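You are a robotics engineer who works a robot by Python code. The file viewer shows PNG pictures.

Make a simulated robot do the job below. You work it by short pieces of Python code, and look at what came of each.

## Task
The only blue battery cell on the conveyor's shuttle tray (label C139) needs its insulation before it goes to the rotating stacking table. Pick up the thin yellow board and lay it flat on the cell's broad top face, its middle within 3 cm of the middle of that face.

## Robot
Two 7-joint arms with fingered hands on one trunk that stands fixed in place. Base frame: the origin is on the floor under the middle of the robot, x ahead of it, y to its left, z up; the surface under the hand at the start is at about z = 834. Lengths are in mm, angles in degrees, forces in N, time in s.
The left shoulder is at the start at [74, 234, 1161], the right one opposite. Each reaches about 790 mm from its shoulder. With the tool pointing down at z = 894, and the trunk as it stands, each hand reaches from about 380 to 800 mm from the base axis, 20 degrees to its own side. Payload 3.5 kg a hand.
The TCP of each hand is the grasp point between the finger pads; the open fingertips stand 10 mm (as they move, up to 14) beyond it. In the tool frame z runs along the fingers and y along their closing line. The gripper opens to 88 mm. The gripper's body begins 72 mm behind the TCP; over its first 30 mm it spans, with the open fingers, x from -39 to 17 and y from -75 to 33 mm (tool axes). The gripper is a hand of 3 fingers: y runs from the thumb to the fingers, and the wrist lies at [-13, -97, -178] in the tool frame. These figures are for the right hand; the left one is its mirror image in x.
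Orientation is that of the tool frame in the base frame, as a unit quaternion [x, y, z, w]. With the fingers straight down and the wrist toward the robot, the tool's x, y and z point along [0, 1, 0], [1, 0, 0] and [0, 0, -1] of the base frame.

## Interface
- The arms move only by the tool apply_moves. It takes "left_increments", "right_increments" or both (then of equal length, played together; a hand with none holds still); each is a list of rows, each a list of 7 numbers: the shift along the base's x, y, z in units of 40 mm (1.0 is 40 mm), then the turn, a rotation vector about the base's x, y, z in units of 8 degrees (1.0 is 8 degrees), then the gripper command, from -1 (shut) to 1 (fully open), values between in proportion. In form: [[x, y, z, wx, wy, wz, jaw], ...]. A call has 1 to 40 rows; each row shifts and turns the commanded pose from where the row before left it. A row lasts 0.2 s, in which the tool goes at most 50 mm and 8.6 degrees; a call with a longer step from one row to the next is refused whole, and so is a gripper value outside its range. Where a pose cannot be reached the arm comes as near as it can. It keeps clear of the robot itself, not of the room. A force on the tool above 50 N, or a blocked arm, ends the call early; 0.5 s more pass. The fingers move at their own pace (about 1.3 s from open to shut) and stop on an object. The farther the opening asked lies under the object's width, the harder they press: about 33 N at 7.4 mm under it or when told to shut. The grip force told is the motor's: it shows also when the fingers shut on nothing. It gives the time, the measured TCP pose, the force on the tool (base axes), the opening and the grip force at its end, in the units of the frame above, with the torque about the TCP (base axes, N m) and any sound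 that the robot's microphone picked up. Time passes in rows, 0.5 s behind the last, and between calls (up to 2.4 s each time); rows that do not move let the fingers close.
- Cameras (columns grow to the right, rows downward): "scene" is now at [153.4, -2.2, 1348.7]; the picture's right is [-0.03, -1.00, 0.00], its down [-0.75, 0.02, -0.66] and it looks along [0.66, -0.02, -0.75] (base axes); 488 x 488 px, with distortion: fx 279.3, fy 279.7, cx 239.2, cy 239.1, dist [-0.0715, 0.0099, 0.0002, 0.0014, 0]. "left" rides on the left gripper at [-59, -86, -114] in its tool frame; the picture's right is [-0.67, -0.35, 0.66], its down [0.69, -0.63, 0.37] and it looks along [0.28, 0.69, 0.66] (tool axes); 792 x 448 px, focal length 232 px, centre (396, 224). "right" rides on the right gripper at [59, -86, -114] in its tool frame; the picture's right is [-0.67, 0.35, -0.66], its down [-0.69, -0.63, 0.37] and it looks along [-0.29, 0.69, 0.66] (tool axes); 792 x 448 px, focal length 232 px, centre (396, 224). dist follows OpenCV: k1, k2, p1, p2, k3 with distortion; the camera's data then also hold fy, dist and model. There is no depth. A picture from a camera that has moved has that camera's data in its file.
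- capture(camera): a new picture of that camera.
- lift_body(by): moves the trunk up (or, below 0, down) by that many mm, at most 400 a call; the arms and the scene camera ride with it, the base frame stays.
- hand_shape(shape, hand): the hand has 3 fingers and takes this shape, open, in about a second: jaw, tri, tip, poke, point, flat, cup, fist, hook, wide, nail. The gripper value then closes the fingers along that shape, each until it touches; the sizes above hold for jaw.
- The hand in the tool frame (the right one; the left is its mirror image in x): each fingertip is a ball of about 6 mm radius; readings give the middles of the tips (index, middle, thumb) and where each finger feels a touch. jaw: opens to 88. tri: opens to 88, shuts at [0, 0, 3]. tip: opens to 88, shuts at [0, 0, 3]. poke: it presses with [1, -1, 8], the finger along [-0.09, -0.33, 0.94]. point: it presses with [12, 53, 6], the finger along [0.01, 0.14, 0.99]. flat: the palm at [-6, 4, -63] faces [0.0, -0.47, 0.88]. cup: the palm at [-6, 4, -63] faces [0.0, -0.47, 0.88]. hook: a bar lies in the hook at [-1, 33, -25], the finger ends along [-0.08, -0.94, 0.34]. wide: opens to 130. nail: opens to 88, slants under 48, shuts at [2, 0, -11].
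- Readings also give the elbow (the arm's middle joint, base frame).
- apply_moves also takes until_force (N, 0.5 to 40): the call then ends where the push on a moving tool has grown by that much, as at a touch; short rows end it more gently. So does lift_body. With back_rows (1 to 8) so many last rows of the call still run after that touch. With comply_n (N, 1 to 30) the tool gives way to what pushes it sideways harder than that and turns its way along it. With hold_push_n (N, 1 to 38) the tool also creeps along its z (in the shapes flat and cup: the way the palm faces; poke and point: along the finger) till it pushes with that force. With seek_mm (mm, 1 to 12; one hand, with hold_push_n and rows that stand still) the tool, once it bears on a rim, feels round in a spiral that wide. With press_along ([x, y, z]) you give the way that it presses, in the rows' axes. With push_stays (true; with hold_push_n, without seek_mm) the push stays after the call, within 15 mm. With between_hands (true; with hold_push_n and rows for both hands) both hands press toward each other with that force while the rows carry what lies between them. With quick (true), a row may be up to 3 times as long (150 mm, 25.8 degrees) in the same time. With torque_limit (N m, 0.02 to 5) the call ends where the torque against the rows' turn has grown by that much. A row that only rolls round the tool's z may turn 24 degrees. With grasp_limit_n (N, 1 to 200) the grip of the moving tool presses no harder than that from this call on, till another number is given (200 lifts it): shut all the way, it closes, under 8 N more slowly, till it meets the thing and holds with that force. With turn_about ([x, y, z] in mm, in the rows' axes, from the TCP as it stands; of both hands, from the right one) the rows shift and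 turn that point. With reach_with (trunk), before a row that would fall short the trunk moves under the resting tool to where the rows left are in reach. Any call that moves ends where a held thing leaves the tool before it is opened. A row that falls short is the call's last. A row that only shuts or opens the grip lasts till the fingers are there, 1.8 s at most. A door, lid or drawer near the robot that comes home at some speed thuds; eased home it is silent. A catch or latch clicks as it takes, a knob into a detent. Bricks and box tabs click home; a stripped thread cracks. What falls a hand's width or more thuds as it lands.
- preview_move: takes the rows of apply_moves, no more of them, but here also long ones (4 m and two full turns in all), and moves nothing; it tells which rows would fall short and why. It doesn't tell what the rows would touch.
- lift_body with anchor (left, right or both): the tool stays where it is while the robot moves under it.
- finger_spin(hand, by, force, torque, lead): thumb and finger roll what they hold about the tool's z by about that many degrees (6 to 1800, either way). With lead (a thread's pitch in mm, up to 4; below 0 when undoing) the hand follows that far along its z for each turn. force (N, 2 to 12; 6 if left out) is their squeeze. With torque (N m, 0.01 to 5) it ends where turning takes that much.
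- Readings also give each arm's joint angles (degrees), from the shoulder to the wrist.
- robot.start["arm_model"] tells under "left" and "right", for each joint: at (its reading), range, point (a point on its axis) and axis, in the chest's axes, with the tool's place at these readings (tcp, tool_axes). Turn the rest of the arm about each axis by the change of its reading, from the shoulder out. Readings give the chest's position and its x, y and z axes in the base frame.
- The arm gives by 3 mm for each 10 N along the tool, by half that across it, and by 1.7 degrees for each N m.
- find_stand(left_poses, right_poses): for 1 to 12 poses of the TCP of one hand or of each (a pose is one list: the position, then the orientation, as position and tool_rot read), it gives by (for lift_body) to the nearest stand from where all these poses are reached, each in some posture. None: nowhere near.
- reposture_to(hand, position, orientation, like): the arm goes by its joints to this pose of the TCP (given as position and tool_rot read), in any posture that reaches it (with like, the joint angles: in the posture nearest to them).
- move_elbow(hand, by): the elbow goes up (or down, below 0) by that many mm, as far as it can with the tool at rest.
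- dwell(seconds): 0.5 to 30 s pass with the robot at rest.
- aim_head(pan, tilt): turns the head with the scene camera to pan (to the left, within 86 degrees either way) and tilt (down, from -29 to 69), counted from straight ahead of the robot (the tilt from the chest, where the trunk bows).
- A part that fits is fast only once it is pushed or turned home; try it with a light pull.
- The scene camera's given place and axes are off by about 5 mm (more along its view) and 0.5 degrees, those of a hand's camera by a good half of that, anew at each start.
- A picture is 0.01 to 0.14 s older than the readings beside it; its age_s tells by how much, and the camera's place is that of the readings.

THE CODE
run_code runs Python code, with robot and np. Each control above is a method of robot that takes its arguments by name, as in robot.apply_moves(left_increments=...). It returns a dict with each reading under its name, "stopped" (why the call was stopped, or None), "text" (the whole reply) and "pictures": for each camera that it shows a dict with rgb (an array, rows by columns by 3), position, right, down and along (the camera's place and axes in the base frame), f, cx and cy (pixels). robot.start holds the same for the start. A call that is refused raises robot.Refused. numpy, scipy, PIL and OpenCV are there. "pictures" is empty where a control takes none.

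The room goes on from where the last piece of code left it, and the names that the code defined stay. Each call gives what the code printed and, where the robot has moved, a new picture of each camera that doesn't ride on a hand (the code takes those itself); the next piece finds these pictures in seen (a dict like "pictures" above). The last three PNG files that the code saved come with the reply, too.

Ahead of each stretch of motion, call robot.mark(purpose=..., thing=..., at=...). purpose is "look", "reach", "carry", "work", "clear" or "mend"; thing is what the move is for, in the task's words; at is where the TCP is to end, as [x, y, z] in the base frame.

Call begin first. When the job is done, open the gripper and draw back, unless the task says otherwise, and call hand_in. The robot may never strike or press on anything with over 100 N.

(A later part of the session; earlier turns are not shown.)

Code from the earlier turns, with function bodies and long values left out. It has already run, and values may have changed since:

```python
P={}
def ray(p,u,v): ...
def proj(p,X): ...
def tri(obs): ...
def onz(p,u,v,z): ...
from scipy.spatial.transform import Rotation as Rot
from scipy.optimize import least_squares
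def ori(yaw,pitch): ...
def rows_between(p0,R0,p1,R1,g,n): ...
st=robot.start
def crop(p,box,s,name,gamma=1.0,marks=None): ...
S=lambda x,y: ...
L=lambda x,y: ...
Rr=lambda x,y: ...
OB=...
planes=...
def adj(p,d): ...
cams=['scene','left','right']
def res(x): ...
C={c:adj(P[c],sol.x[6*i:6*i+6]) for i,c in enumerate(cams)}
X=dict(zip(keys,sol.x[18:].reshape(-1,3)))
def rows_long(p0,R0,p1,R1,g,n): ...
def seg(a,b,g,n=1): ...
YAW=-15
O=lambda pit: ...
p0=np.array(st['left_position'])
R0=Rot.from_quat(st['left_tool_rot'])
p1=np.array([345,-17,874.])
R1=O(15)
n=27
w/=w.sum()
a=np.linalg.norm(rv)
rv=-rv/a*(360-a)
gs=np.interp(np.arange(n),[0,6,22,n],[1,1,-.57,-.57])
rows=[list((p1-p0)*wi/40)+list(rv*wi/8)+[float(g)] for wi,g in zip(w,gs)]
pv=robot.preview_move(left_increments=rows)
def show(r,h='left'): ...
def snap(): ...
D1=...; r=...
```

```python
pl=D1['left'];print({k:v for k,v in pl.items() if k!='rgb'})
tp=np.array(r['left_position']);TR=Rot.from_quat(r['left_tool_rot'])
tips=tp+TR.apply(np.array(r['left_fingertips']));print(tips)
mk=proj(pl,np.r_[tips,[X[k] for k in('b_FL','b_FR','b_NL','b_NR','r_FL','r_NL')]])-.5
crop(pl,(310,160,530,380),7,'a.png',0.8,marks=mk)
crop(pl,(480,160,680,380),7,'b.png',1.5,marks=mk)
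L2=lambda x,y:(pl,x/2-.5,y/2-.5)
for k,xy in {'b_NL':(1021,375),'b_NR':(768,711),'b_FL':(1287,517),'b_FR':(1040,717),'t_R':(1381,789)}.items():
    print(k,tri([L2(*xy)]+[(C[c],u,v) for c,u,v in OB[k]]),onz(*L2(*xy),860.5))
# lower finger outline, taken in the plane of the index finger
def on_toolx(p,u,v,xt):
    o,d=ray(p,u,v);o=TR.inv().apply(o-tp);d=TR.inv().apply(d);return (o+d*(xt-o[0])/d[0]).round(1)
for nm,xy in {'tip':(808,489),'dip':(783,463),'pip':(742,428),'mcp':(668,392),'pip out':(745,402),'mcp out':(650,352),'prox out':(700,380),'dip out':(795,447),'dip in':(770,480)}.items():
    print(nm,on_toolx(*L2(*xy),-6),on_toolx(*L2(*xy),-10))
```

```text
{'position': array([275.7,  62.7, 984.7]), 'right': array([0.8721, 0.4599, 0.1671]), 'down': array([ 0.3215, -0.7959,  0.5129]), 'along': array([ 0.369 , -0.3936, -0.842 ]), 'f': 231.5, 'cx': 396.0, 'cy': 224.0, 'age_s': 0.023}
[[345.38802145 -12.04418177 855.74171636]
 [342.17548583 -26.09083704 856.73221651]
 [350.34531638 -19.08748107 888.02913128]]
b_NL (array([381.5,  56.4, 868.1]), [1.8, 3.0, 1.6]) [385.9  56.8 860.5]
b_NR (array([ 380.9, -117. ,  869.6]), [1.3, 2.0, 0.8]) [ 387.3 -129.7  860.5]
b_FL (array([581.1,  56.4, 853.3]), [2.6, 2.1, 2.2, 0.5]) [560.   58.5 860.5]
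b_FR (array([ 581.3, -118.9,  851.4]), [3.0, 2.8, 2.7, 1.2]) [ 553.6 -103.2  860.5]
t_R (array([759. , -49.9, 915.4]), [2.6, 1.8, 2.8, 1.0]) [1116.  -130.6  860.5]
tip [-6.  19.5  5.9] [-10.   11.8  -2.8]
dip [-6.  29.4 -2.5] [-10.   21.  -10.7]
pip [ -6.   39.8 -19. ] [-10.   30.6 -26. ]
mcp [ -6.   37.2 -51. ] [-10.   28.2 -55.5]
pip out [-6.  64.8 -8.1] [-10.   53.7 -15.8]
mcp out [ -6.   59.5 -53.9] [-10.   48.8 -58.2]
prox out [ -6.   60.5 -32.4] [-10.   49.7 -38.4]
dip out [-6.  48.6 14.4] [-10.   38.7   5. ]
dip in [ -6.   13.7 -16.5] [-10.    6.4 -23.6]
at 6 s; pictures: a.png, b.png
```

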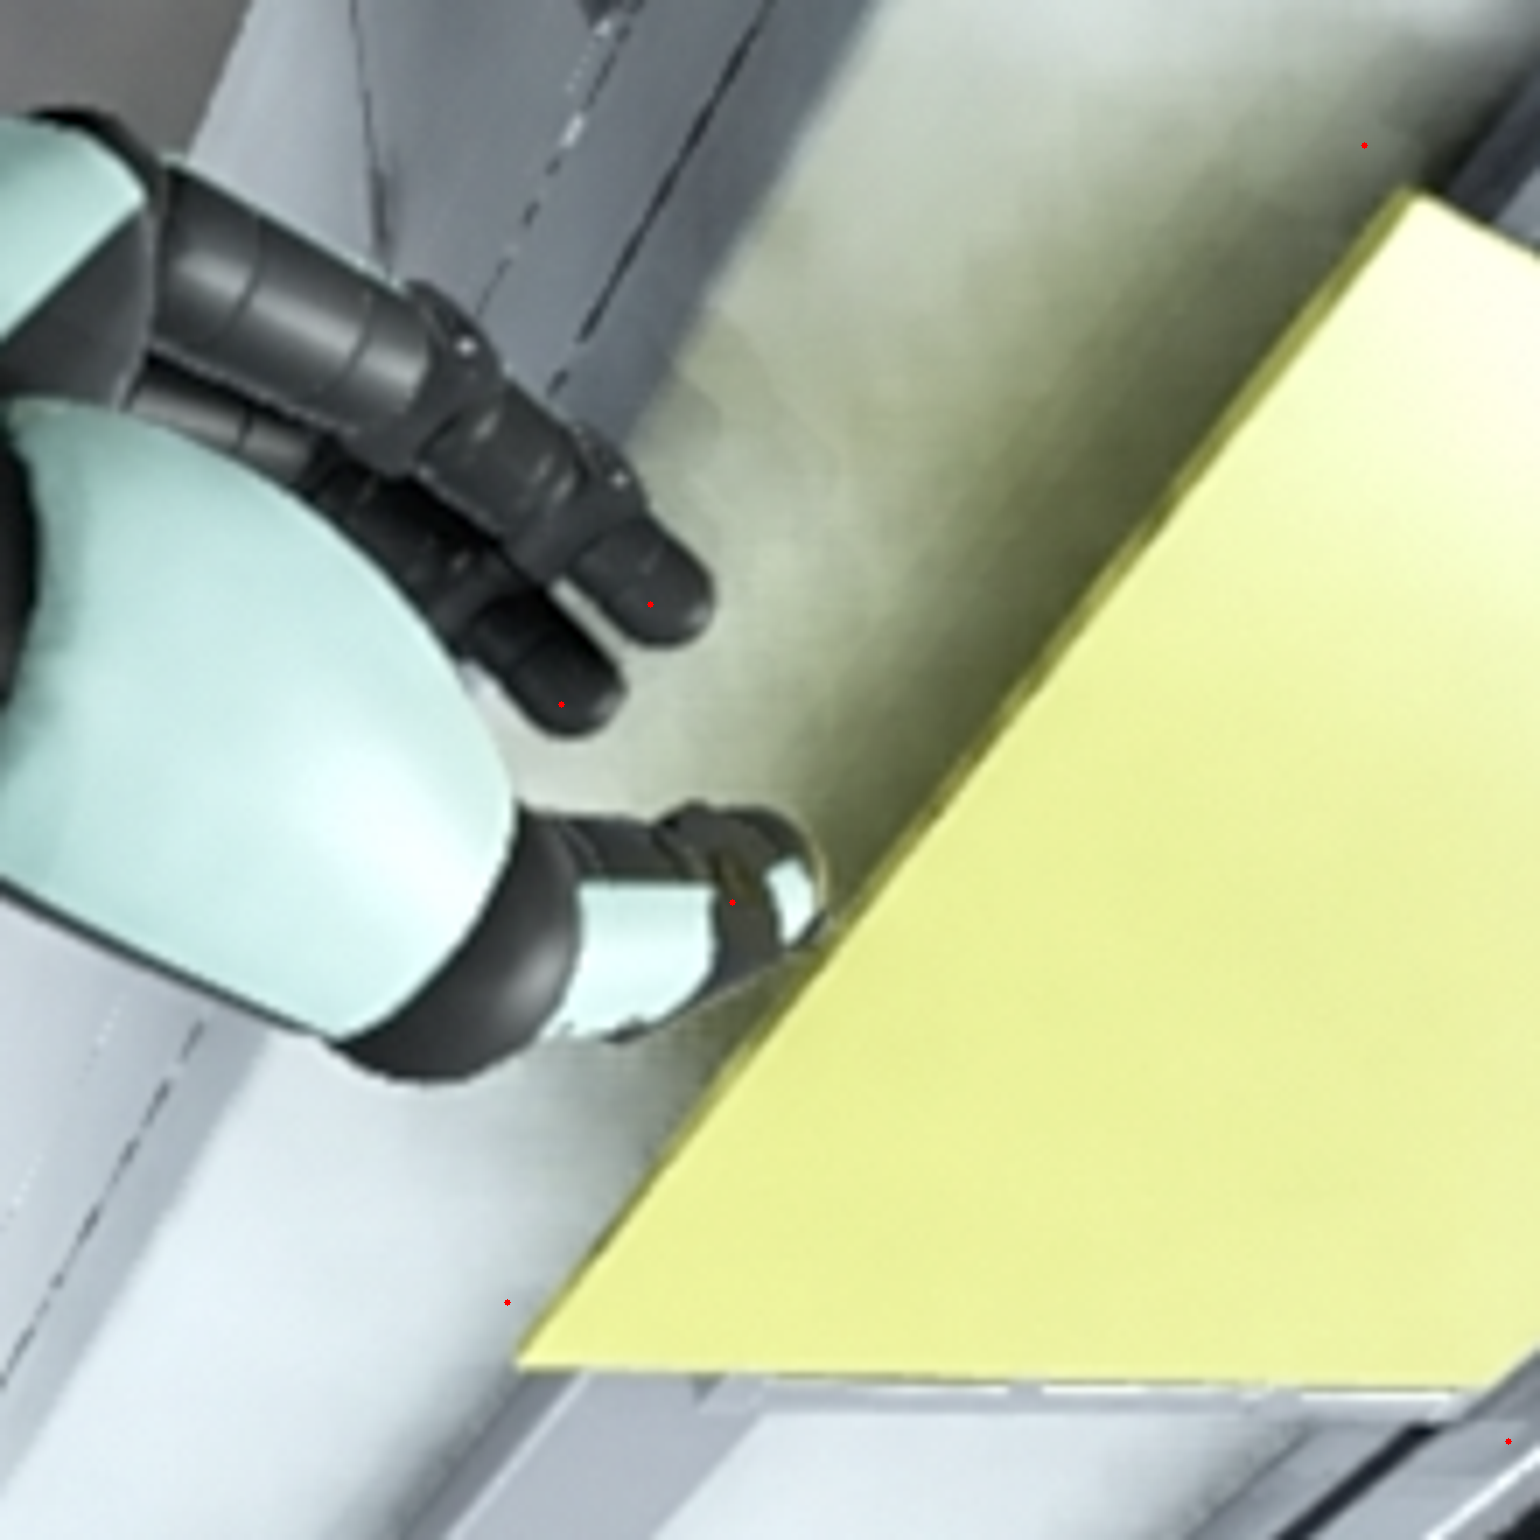

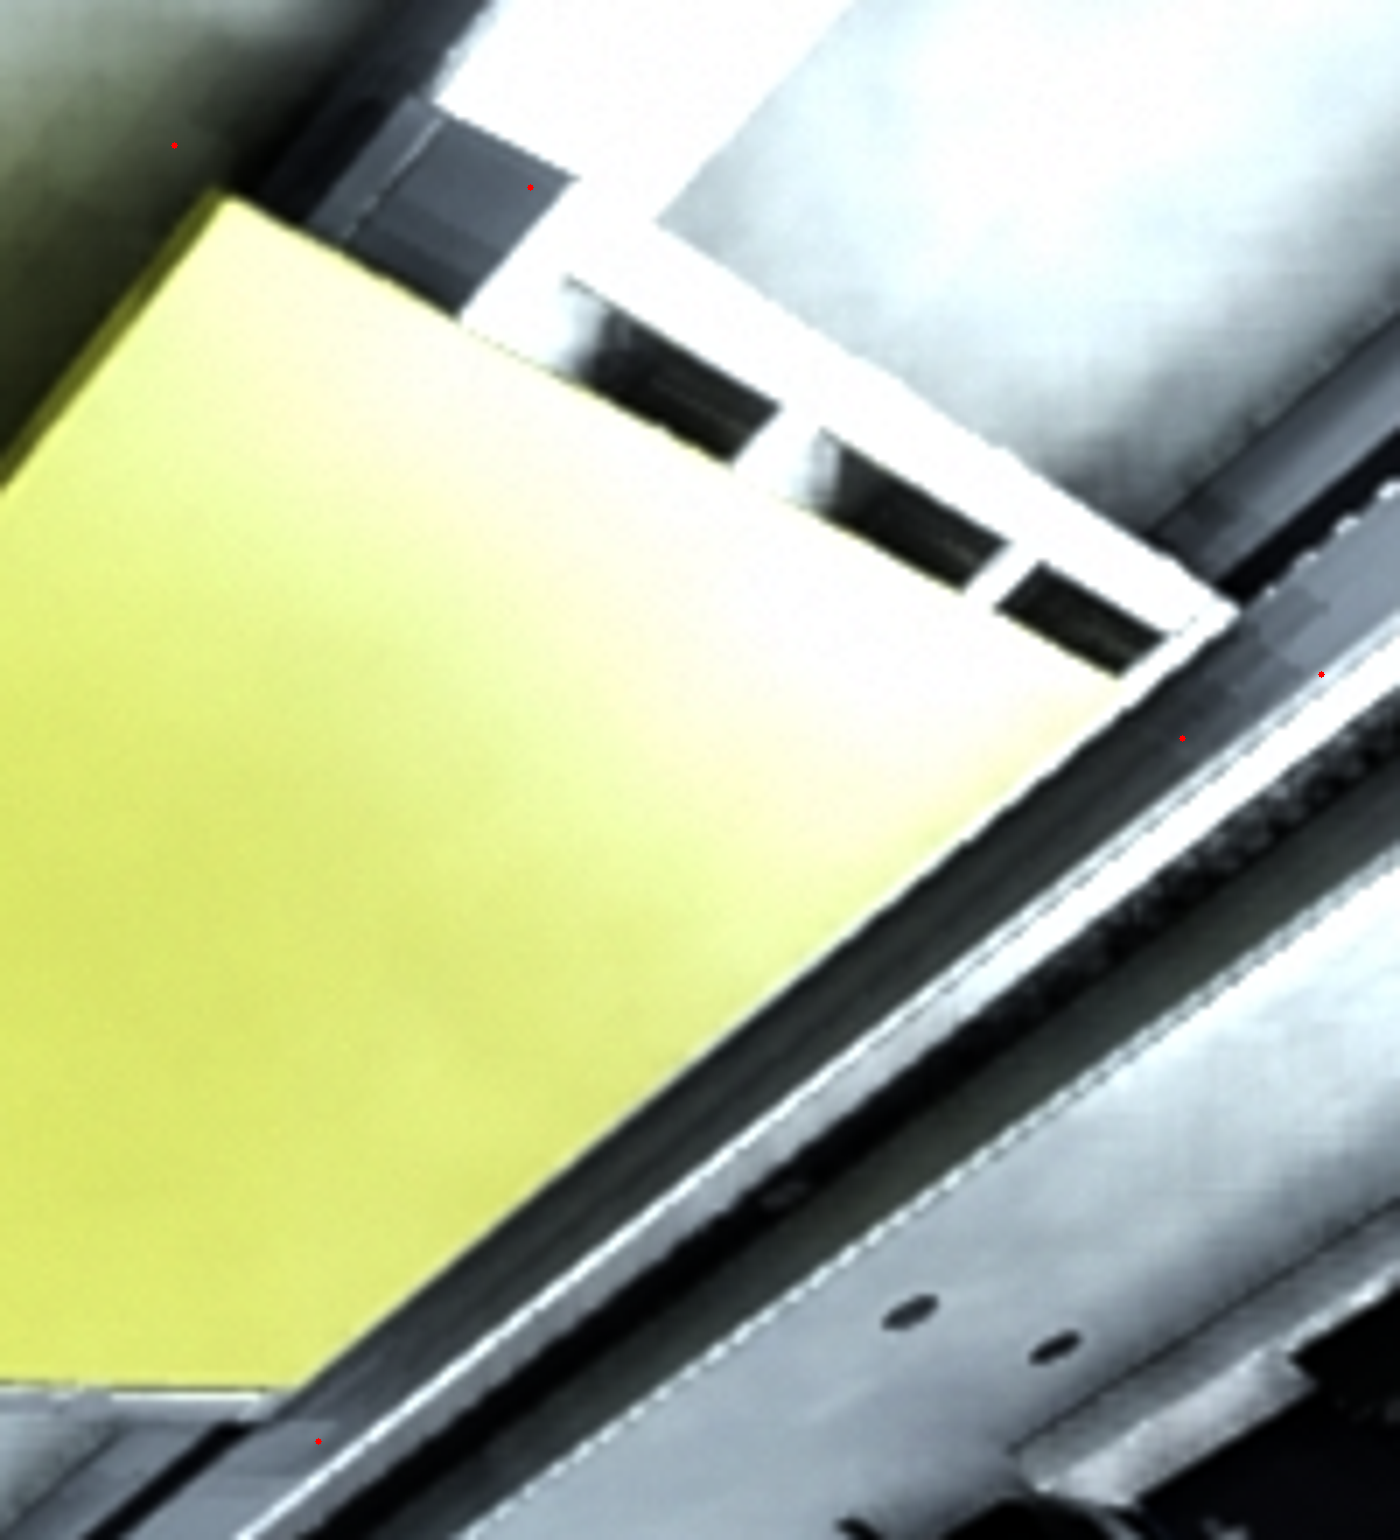

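```python
A7=lambda x,y:('left1',310+x/7-.5,160+y/7-.5)
B7=lambda x,y:('left1',480+x/7-.5,160+y/7-.5)
F2=lambda x,y:('left1',x/2-.5,y/2-.5)
OB['b_NL'].append(B7(230,197));OB['b_NR'].append(A7(516,1365));OB['b_FL'].append(B7(1119,680));OB['b_FR'].append(B7(292,1392))
OB['r_NL'].append(B7(579,178));OB['r_FL'].append(B7(1243,608))
OB['hn2'].append(B7(910,1312));OB['hf2'].append(B7(1055,1347))  # placeholder, checked below
OB['hn2'].pop();OB['hf2'].pop()
print(proj(pl,[X[k] for k in('hn2','hf2','hn3','hf3','hn4','hf4','hn5','hf5')])*2)
OB['hn3'].append(B7(910,1312));OB['hf3'].append(B7(1055,1347))
OB['hn4'].append(F2(1056,810));OB['hf4'].append(F2(1099,812))
OB['t_R'].append(F2(1381,789))
PV={'scene':('scene',P['scene']),'left':('left',P['left']),'right':('right',P['right']),'left1':('left',pl)}
def adjc(p,d):
    M=np.c_[p['right'],p['down'],p['along']]
    return adj(p,np.r_[M@d[:3],M@d[3:]])
def fit(planes):
    keys=list(OB)
    X0=np.array([tri([(PV[c][1],u,v) for c,u,v in OB[k]])[0] for k in keys])
    def views(x): return {v:adjc(p,x[6*cams.index(c):6*cams.index(c)+6]) for v,(c,p) in PV.items()}
    def res(x):
        V=views(x);Xd=dict(zip(keys,x[18:].reshape(-1,3)));rr=[]
        for i,c in enumerate(cams):
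            s=1 if c=='scene' else .6
            rr+=list(x[6*i:6*i+3]/(3.5*s))+list(x[6*i+3:6*i+6]/(.35*s))
        for k in keys:
            for c,u,v in OB[k]: rr+=list((proj(V[c],Xd[k])[0]-[u,v])/(.25 if k[0]=='h' else .5))
        for ks in planes.values():
            z=np.array([Xd[k][2] for k in ks]);rr+=list((z-z.mean())/.3)
        rr.append((Xd['tab1'][2]-835)/2)
        return np.array(rr)
    sol=least_squares(res,np.r_[np.zeros(18),X0.ravel()],loss='soft_l1')
    print(sol.cost,sol.x[:18].reshape(3,6).round(2))
    return views(sol.x),dict(zip(keys,sol.x[18:].reshape(-1,3))),dict(zip(cams,sol.x[:18].reshape(3,6)))
planes.pop('b');planes.pop('r')
C,X,DC=fit(planes)
for k in X:
    if k[0]!='h' or k=='hn2': print(k,X[k].round(1))
print('thickness', tri([(C['left1'],*B7(230,197)[1:])]*1+[(C['right'],*OB['b_NL'][1][1:])])[0])
o,d=ray(C['left1'],*B7(213,186)[1:]);print(o+d*(X['b_NL'][0]-o[0])/d[0])
print('edge',onz(C['left1'],*A7(880,0)[1:],834),onz(C['left1'],*A7(50,1400)[1:],834))
print(proj(C['left1'],tips))
```

```text
[[1435.10215581  569.2971537 ]
 [1468.94656424  590.7963295 ]
 [1231.00229167  709.78824976]
 [1272.57247587  718.85657514]
 [1063.9825255   824.88178657]
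 [1107.46901003  826.41413781]
 [ 962.25949104  894.56351603]
 [1005.41896898  892.77593539]]
25.179570612575784 [[-5.81 -1.11  1.16  0.21  0.19 -0.1 ]
 [-1.27  1.63 -1.62 -0.29  0.1  -0.08]
 [ 0.76  1.22  0.13 -0.25 -0.12  0.01]]
hn2 [649.4  72.2 872.6]
b_FL [576.8  56.3 853. ]
b_FR [ 576.  -116.6  855.3]
b_NL [377.3  55.9 873.4]
b_NR [ 376.9 -115.8  873.4]
r_FL [587.1  72.1 851.3]
r_FR [ 587.1 -131.6  850.8]
r_NL [414.7  71.8 866.9]
r_NR [ 416.7 -131.6  863.2]
c_FL [959.8  98.4 950.5]
c_FR [960.3 -74.9 950.5]
c_NL [757.8  98.1 950.5]
c_NR [759.7 -74.7 950.5]
t_L [752.5  74.2 916.5]
t_R [751.5 -48.2 918.2]
tab1 [577.5 329.9 831.1]
tab2 [577.8 299.5 831. ]
tab3 [ 577.6 -270.8  831. ]
tab4 [ 576.8 -299.9  831. ]
thickness [376.7  55.4 873.6]
[377.34461787  55.99881524 871.06861808]
edge [343.3  45.8 834. ] [ 341.7 -200.7  834. ]
[[404.14762909 242.586845  ]
 [391.48429705 256.75168628]
 [415.92299095 284.18072067]]
at 6 s; pictures: none, as the robot has not moved
```

```python
cmd=[p1.copy(),R1]
def path(wps,g,steps,ease=True):
    """rows through waypoints [(pos,Rot)], from the commanded pose"""
    rows=[];p,R=cmd
    for (q,Q),n in zip(wps,steps):
        rows+=rows_between(np.array(p,float),R,q,Q,g,n);p,R=np.array(q,float),Q
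    return rows,[p,R]
rows,end=path([([362,-21.5,872.5],O(12)),([395.5,-30,871],O(10))],-.68,[3,6])
print(robot.preview_move(left_increments=rows)['text'])
robot.mark(purpose='reach',thing='thin yellow board',at=[395.5,-30,871])
r=robot.apply_moves(left_increments=rows,until_force=4);show(r);print(r['text'][:300])
cmd=end
D2=snap()
crop(D2['left'],(290,120,690,400),4,'a.png',0.9);crop(D2['right'],(0,148,400,448),4,'b.png')
```

```text
every row is in reach
left fingertips at the last pose, as now bent (base frame): [[397.0, -26.0, 855.0], [393.0, -39.0, 855.0], [399.0, -32.0, 887.0]]
stopped None t 8.6
  left_position [395.9, -31.4, 870.1]
  left_tool_rot [-0.466, 0.609, -0.507, 0.393]
  left_ft_force [-0.2, 0.2, -0.6]
  left_torque [-0.03, -0.01, 0.01]
  left_width 13.9
  left_grip_force 0.0
  left_shape jaw
  left_fingertips [[-4.8, 13.6, 3.8], [9.3, 12.6, 3.7], [-0.3, -13.9, 3.2]]
  left_joint angles [79.0, 22.1, -94.1, 123.5, 60.1, -115.8, -33.6]
  left_elbow [358.6, 251.9, 1056.1]
  left joints allow a turn about the tool's z of [70.0, -110.0]
  chest position [15.2, -0.5, 1148.4]
time: 8.6
left_position: [395.9, -31.4, 870.1]
left_tool_rot: [-0.466, 0.609, -0.507, 0.393]
left_ft_force: [-0.2, 0.2, -0.6]
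left_torque: [-0.03, -0.01, 0.01]
left_width: 13.9
left_grip_force: 0.0
left_shape: jaw
left_fingertips: [[-4.8, 13.6, 3.8], [9.3, 12.6, 3.7], [-0.3, -13.9, 3.2]]
left_joint
at 9 s; pictures: scene, a.png, b.png
```

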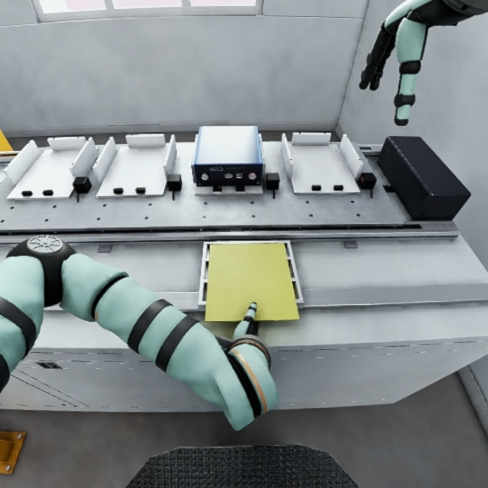

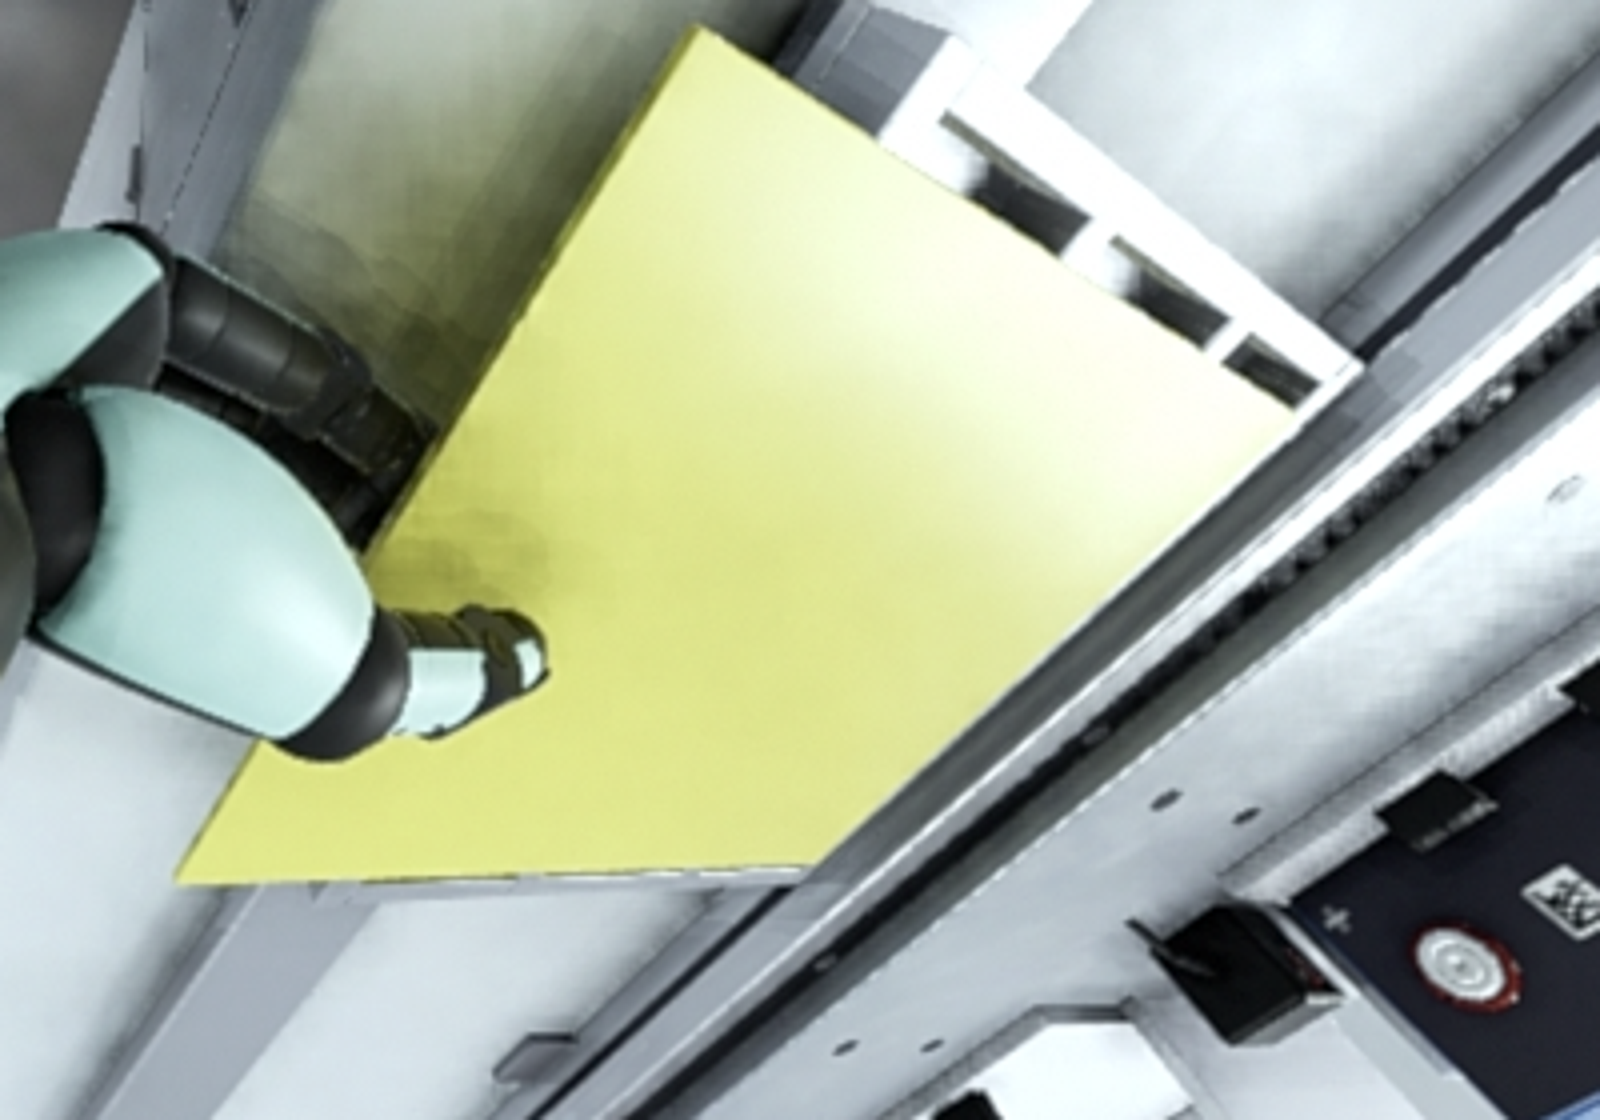

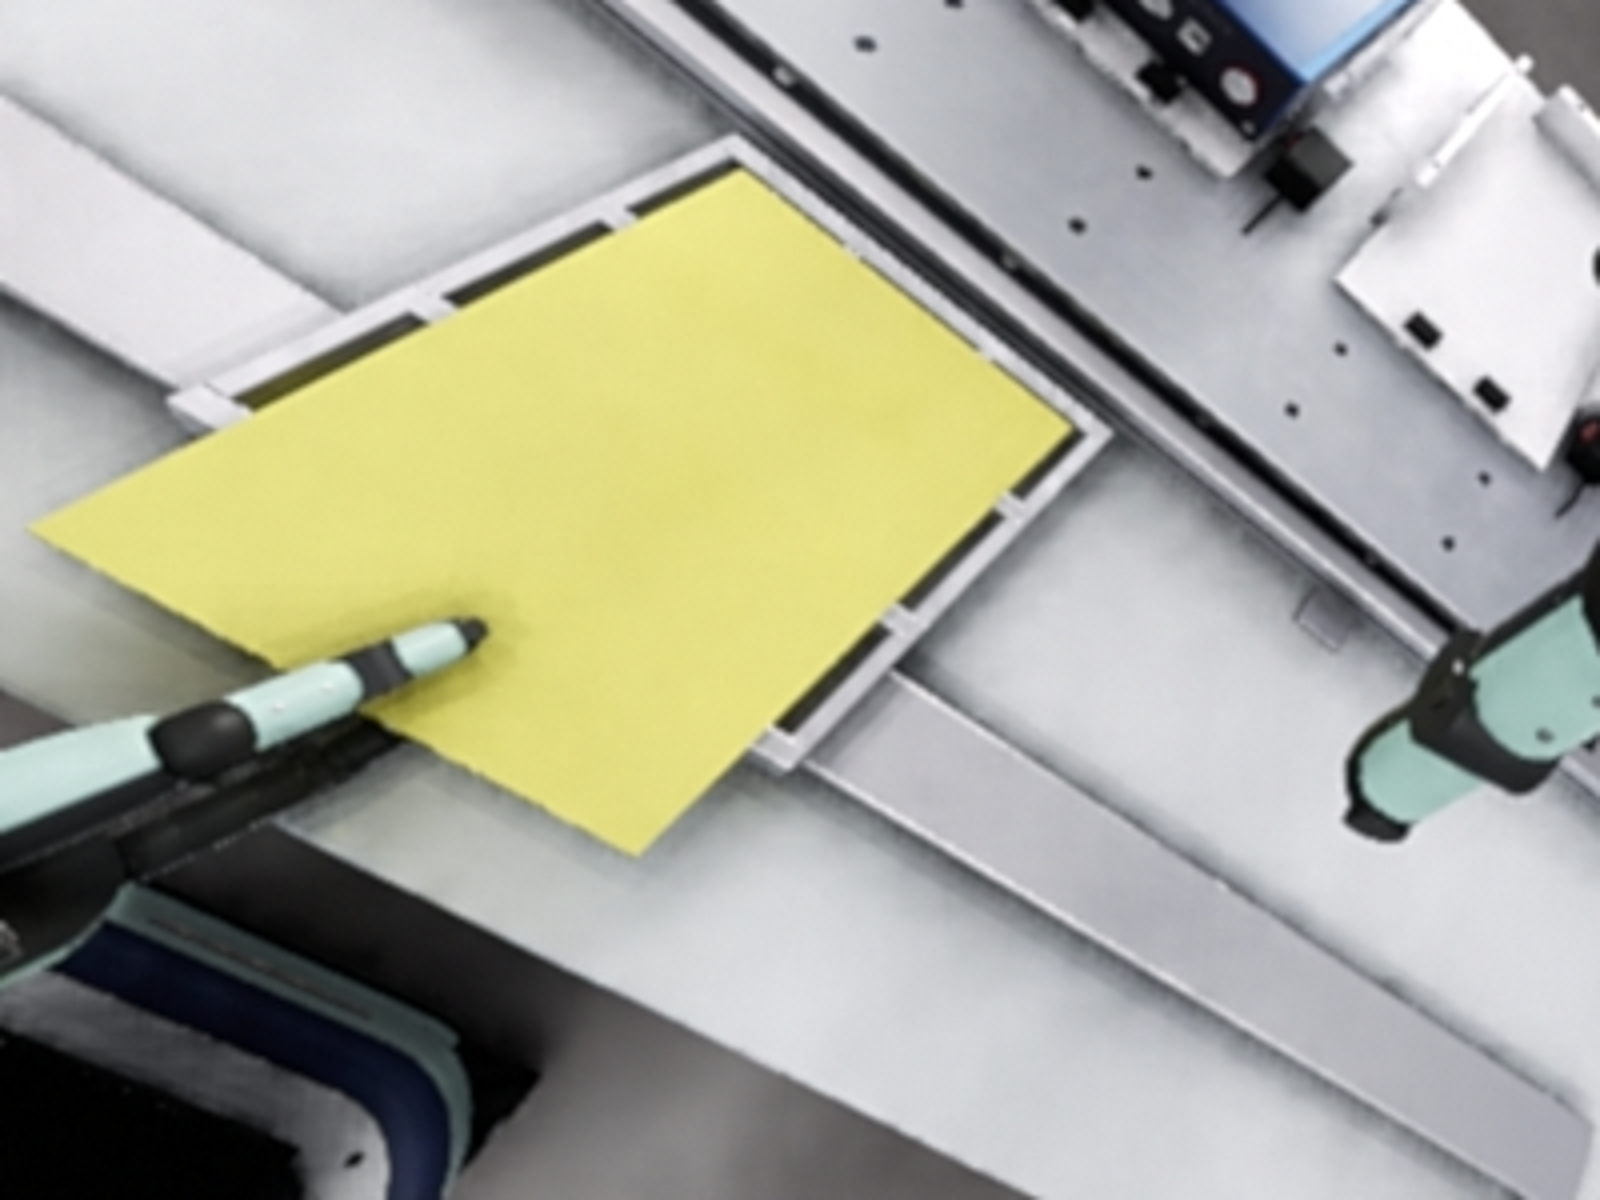

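```python
G4=lambda x,y:('left2',290+x/4-.5,120+y/4-.5)
PV['left2']=('left',D2['left'])
for k,xy in {'b_NL':(703,29),'b_NR':(177,884),'b_FL':(1294,409),'r_NL':(951,35),'r_FL':(1362,369),'hn3':(1166,800),'hf3':(1246,816),'hn4':(846,1048),'hf4':(932,1046),'t_R':(1462,966)}.items(): OB[k].append(G4(*xy))
C,X,DC=fit(planes)
for k in X:
    if k[0] in 'bc': print(k,X[k].round(1))
r=robot.apply_moves(left_increments=[[0,0,0,0,0,0,-1]]*2);print(r['text'])
D3=snap()
crop(D3['left'],(290,120,690,400),4,'a.png',0.9)
```

```text
56.4316713360665 [[-5.6  -0.28 -6.05  0.31  0.15  0.01]
 [-5.02  1.12 -7.79 -0.33  0.22  0.11]
 [ 2.53  2.52 -6.51 -0.24 -0.1   0.16]]
b_FL [573.   57.1 857.8]
b_FR [ 571.7 -116.7  860. ]
b_NL [372.9  56.6 877. ]
b_NR [ 372.1 -115.6  878. ]
c_FL [956.5  98.2 956. ]
c_FR [956.  -75.3 956. ]
c_NL [754.2  98.2 956. ]
c_NR [755.5 -74.7 955.9]
time: 10.6
left_position: [394.3, -30.4, 872.5]
left_tool_rot: [-0.467, 0.609, -0.507, 0.392]
left_ft_force: [-0.1, -0.3, -0.3]
left_mean force: [0.01, 0.24, -0.05]
left_torque: [-0.01, 0.03, 0.02]
left_width: 0.1
left_grip_force: 32.7
left_shape: jaw
left_fingertips: [[-5.6, 2.9, 3.7], [8.6, 4.2, 3.3], [-1.1, -4.4, 2.3]]
left_touch: [[-6.1, 0.9, 4.5], [9.2, -0.7, 3.0], [0.3, -1.6, 2.2]]
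left_joint angles: [79.1, 22.3, -94.0, 124.1, 60.6, -116.2, -33.3]
left_elbow: [358.0, 252.5, 1058.5]
right_position: [476.2, -170.8, 1222.8]
right_tool_rot: [0.707, 0.708, -0.001, 0.0]
right_ft_force: [0.1, 0.7, -0.7]
right_mean force: [-0.3, -0.15, -0.02]
right_torque: [-0.01, 0.0, 0.0]
right_width: 87.3
right_grip_force: 0.0
right_shape: jaw
right_fingertips: [[4.9, 49.0, 1.8], [-8.6, 49.7, 2.6], [0.4, -49.9, 0.0]]
right_joint angles: [114.0, 72.2, -61.9, 109.5, 126.6, -114.6, 101.7]
right_elbow: [267.2, -426.0, 1298.5]
left joints allow a turn about the tool's z of: [70.0, -110.0]
trunk travel left (down, up): [-225.0, 230.0]
chest position: [15.4, -0.6, 1148.4]
chest axes: [[0.9897, 0.0001, -0.1431], [0.0, 1.0, 0.0008], [0.1431, -0.0008, 0.9897]]
head pan, tilt: [-1.5, 40.6]
at 11 s; pictures: scene, a.png
```

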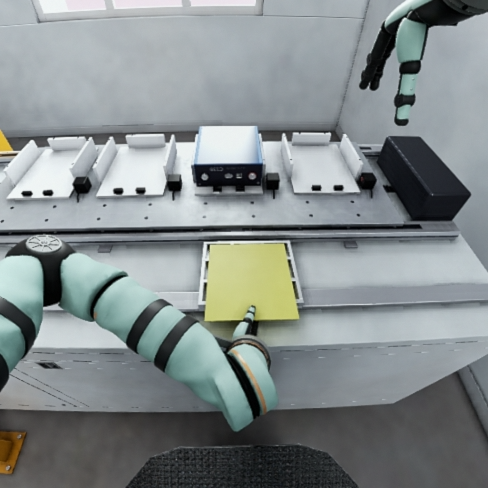

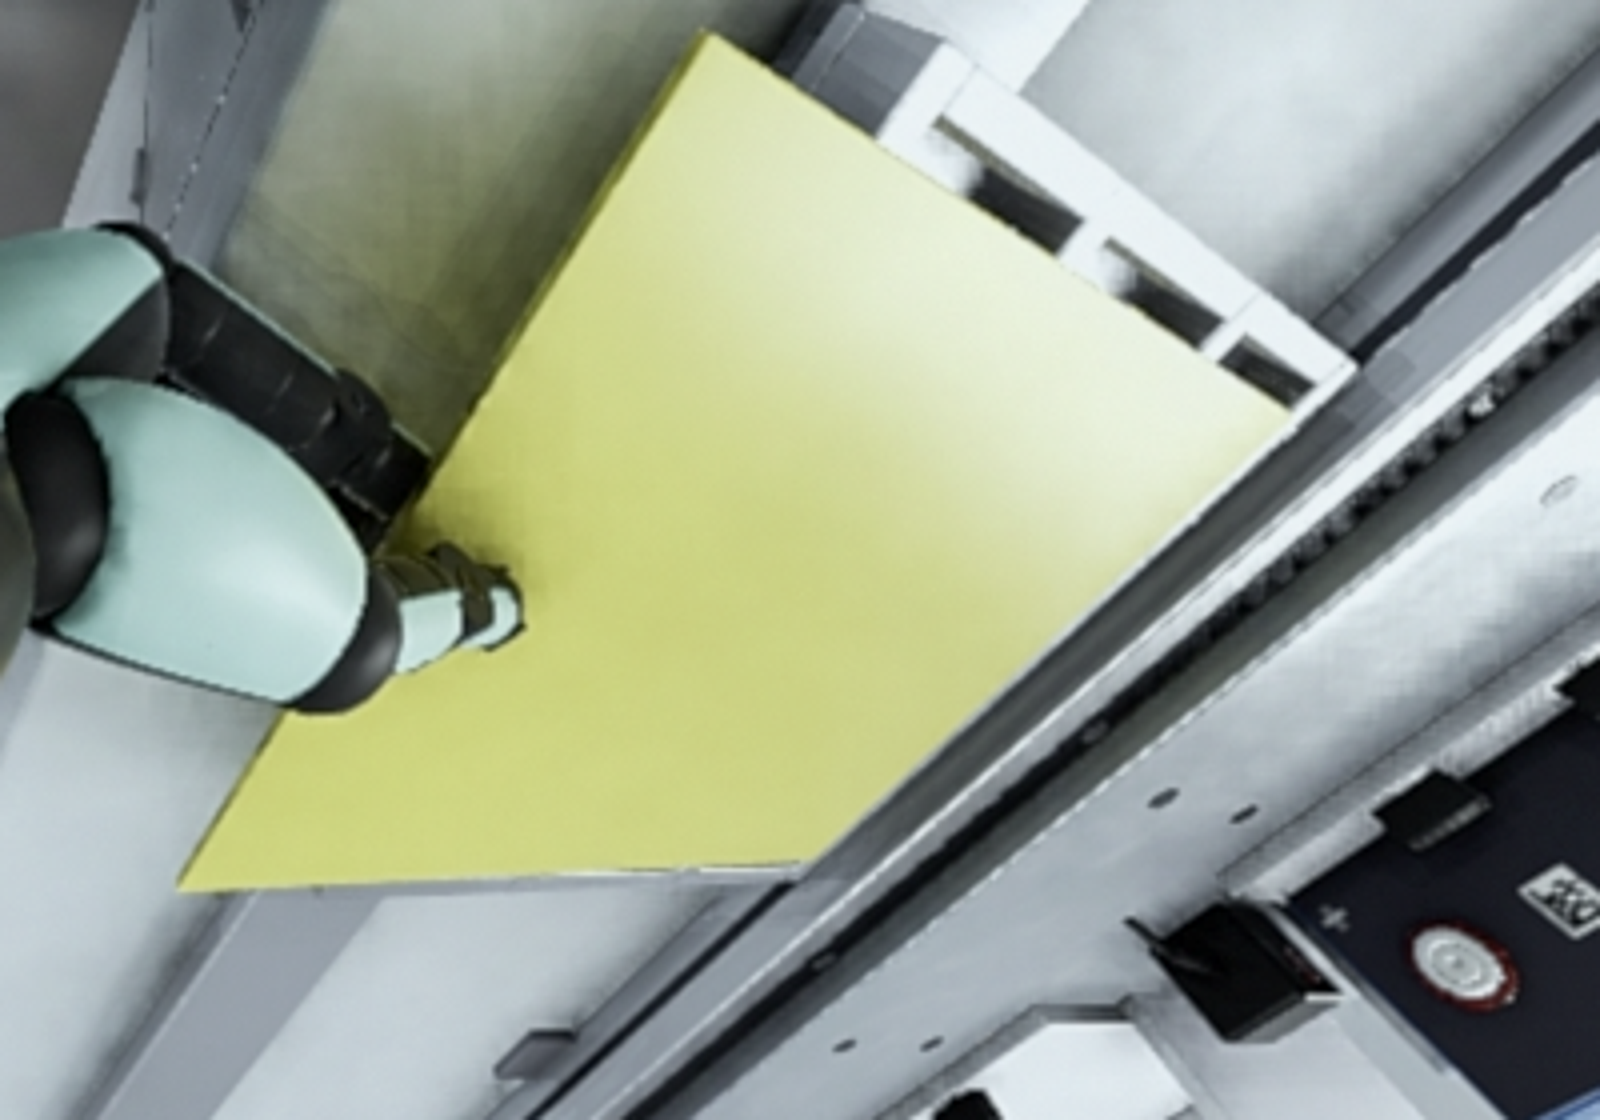

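```python
rows,end=path([([395.5,-30,879],O(9.5)),([396,-29.5,905],O(6)),([404,-28,955],O(1)),([410,-27,968],O(0))],-1,[2,3,4,2])
pv=robot.preview_move(left_increments=rows);print(pv['text'])
robot.mark(purpose='carry',thing='thin yellow board',at=[752,11,953])
r=robot.apply_moves(left_increments=rows);show(r)
if r['stopped'] is None: cmd=end
D4=snap()
crop(D4['left'],(290,120,690,400),4,'a.png',0.9);crop(D4['right'],(0,48,400,448),4,'b.png')
```

```text
every row is in reach
left fingertips at the last pose, as now bent (base frame): [[414.0, -23.0, 966.0], [409.0, -37.0, 965.0], [411.0, -27.0, 974.0]]
stopped None t 13.1
  left_position [409.1, -26.9, 969.5]
  left_tool_rot [-0.428, 0.563, -0.56, 0.432]
  left_ft_force [-0.8, 0.0, -1.8]
  left_torque [0.01, 0.16, 0.01]
  left_width 0.1
  left_grip_force 32.9
  left_shape jaw
  left_fingertips [[-5.6, 2.9, 3.7], [9.7, 1.8, 2.9], [-1.2, -6.7, 1.9]]
  left_touch [[-4.9, 0.4, 3.7], [9.8, -1.2, 3.4], [-1.2, -2.7, 1.2]]
  left_joint angles [86.6, 25.9, -87.1, 132.4, 68.3, -128.1, -27.8]
  left_elbow [372.2, 257.0, 1104.5]
  left joints allow a turn about the tool's z of [60.0, -120.0]
  chest position [15.5, -0.6, 1148.4]
at 13 s; pictures: scene, a.png, b.png
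```

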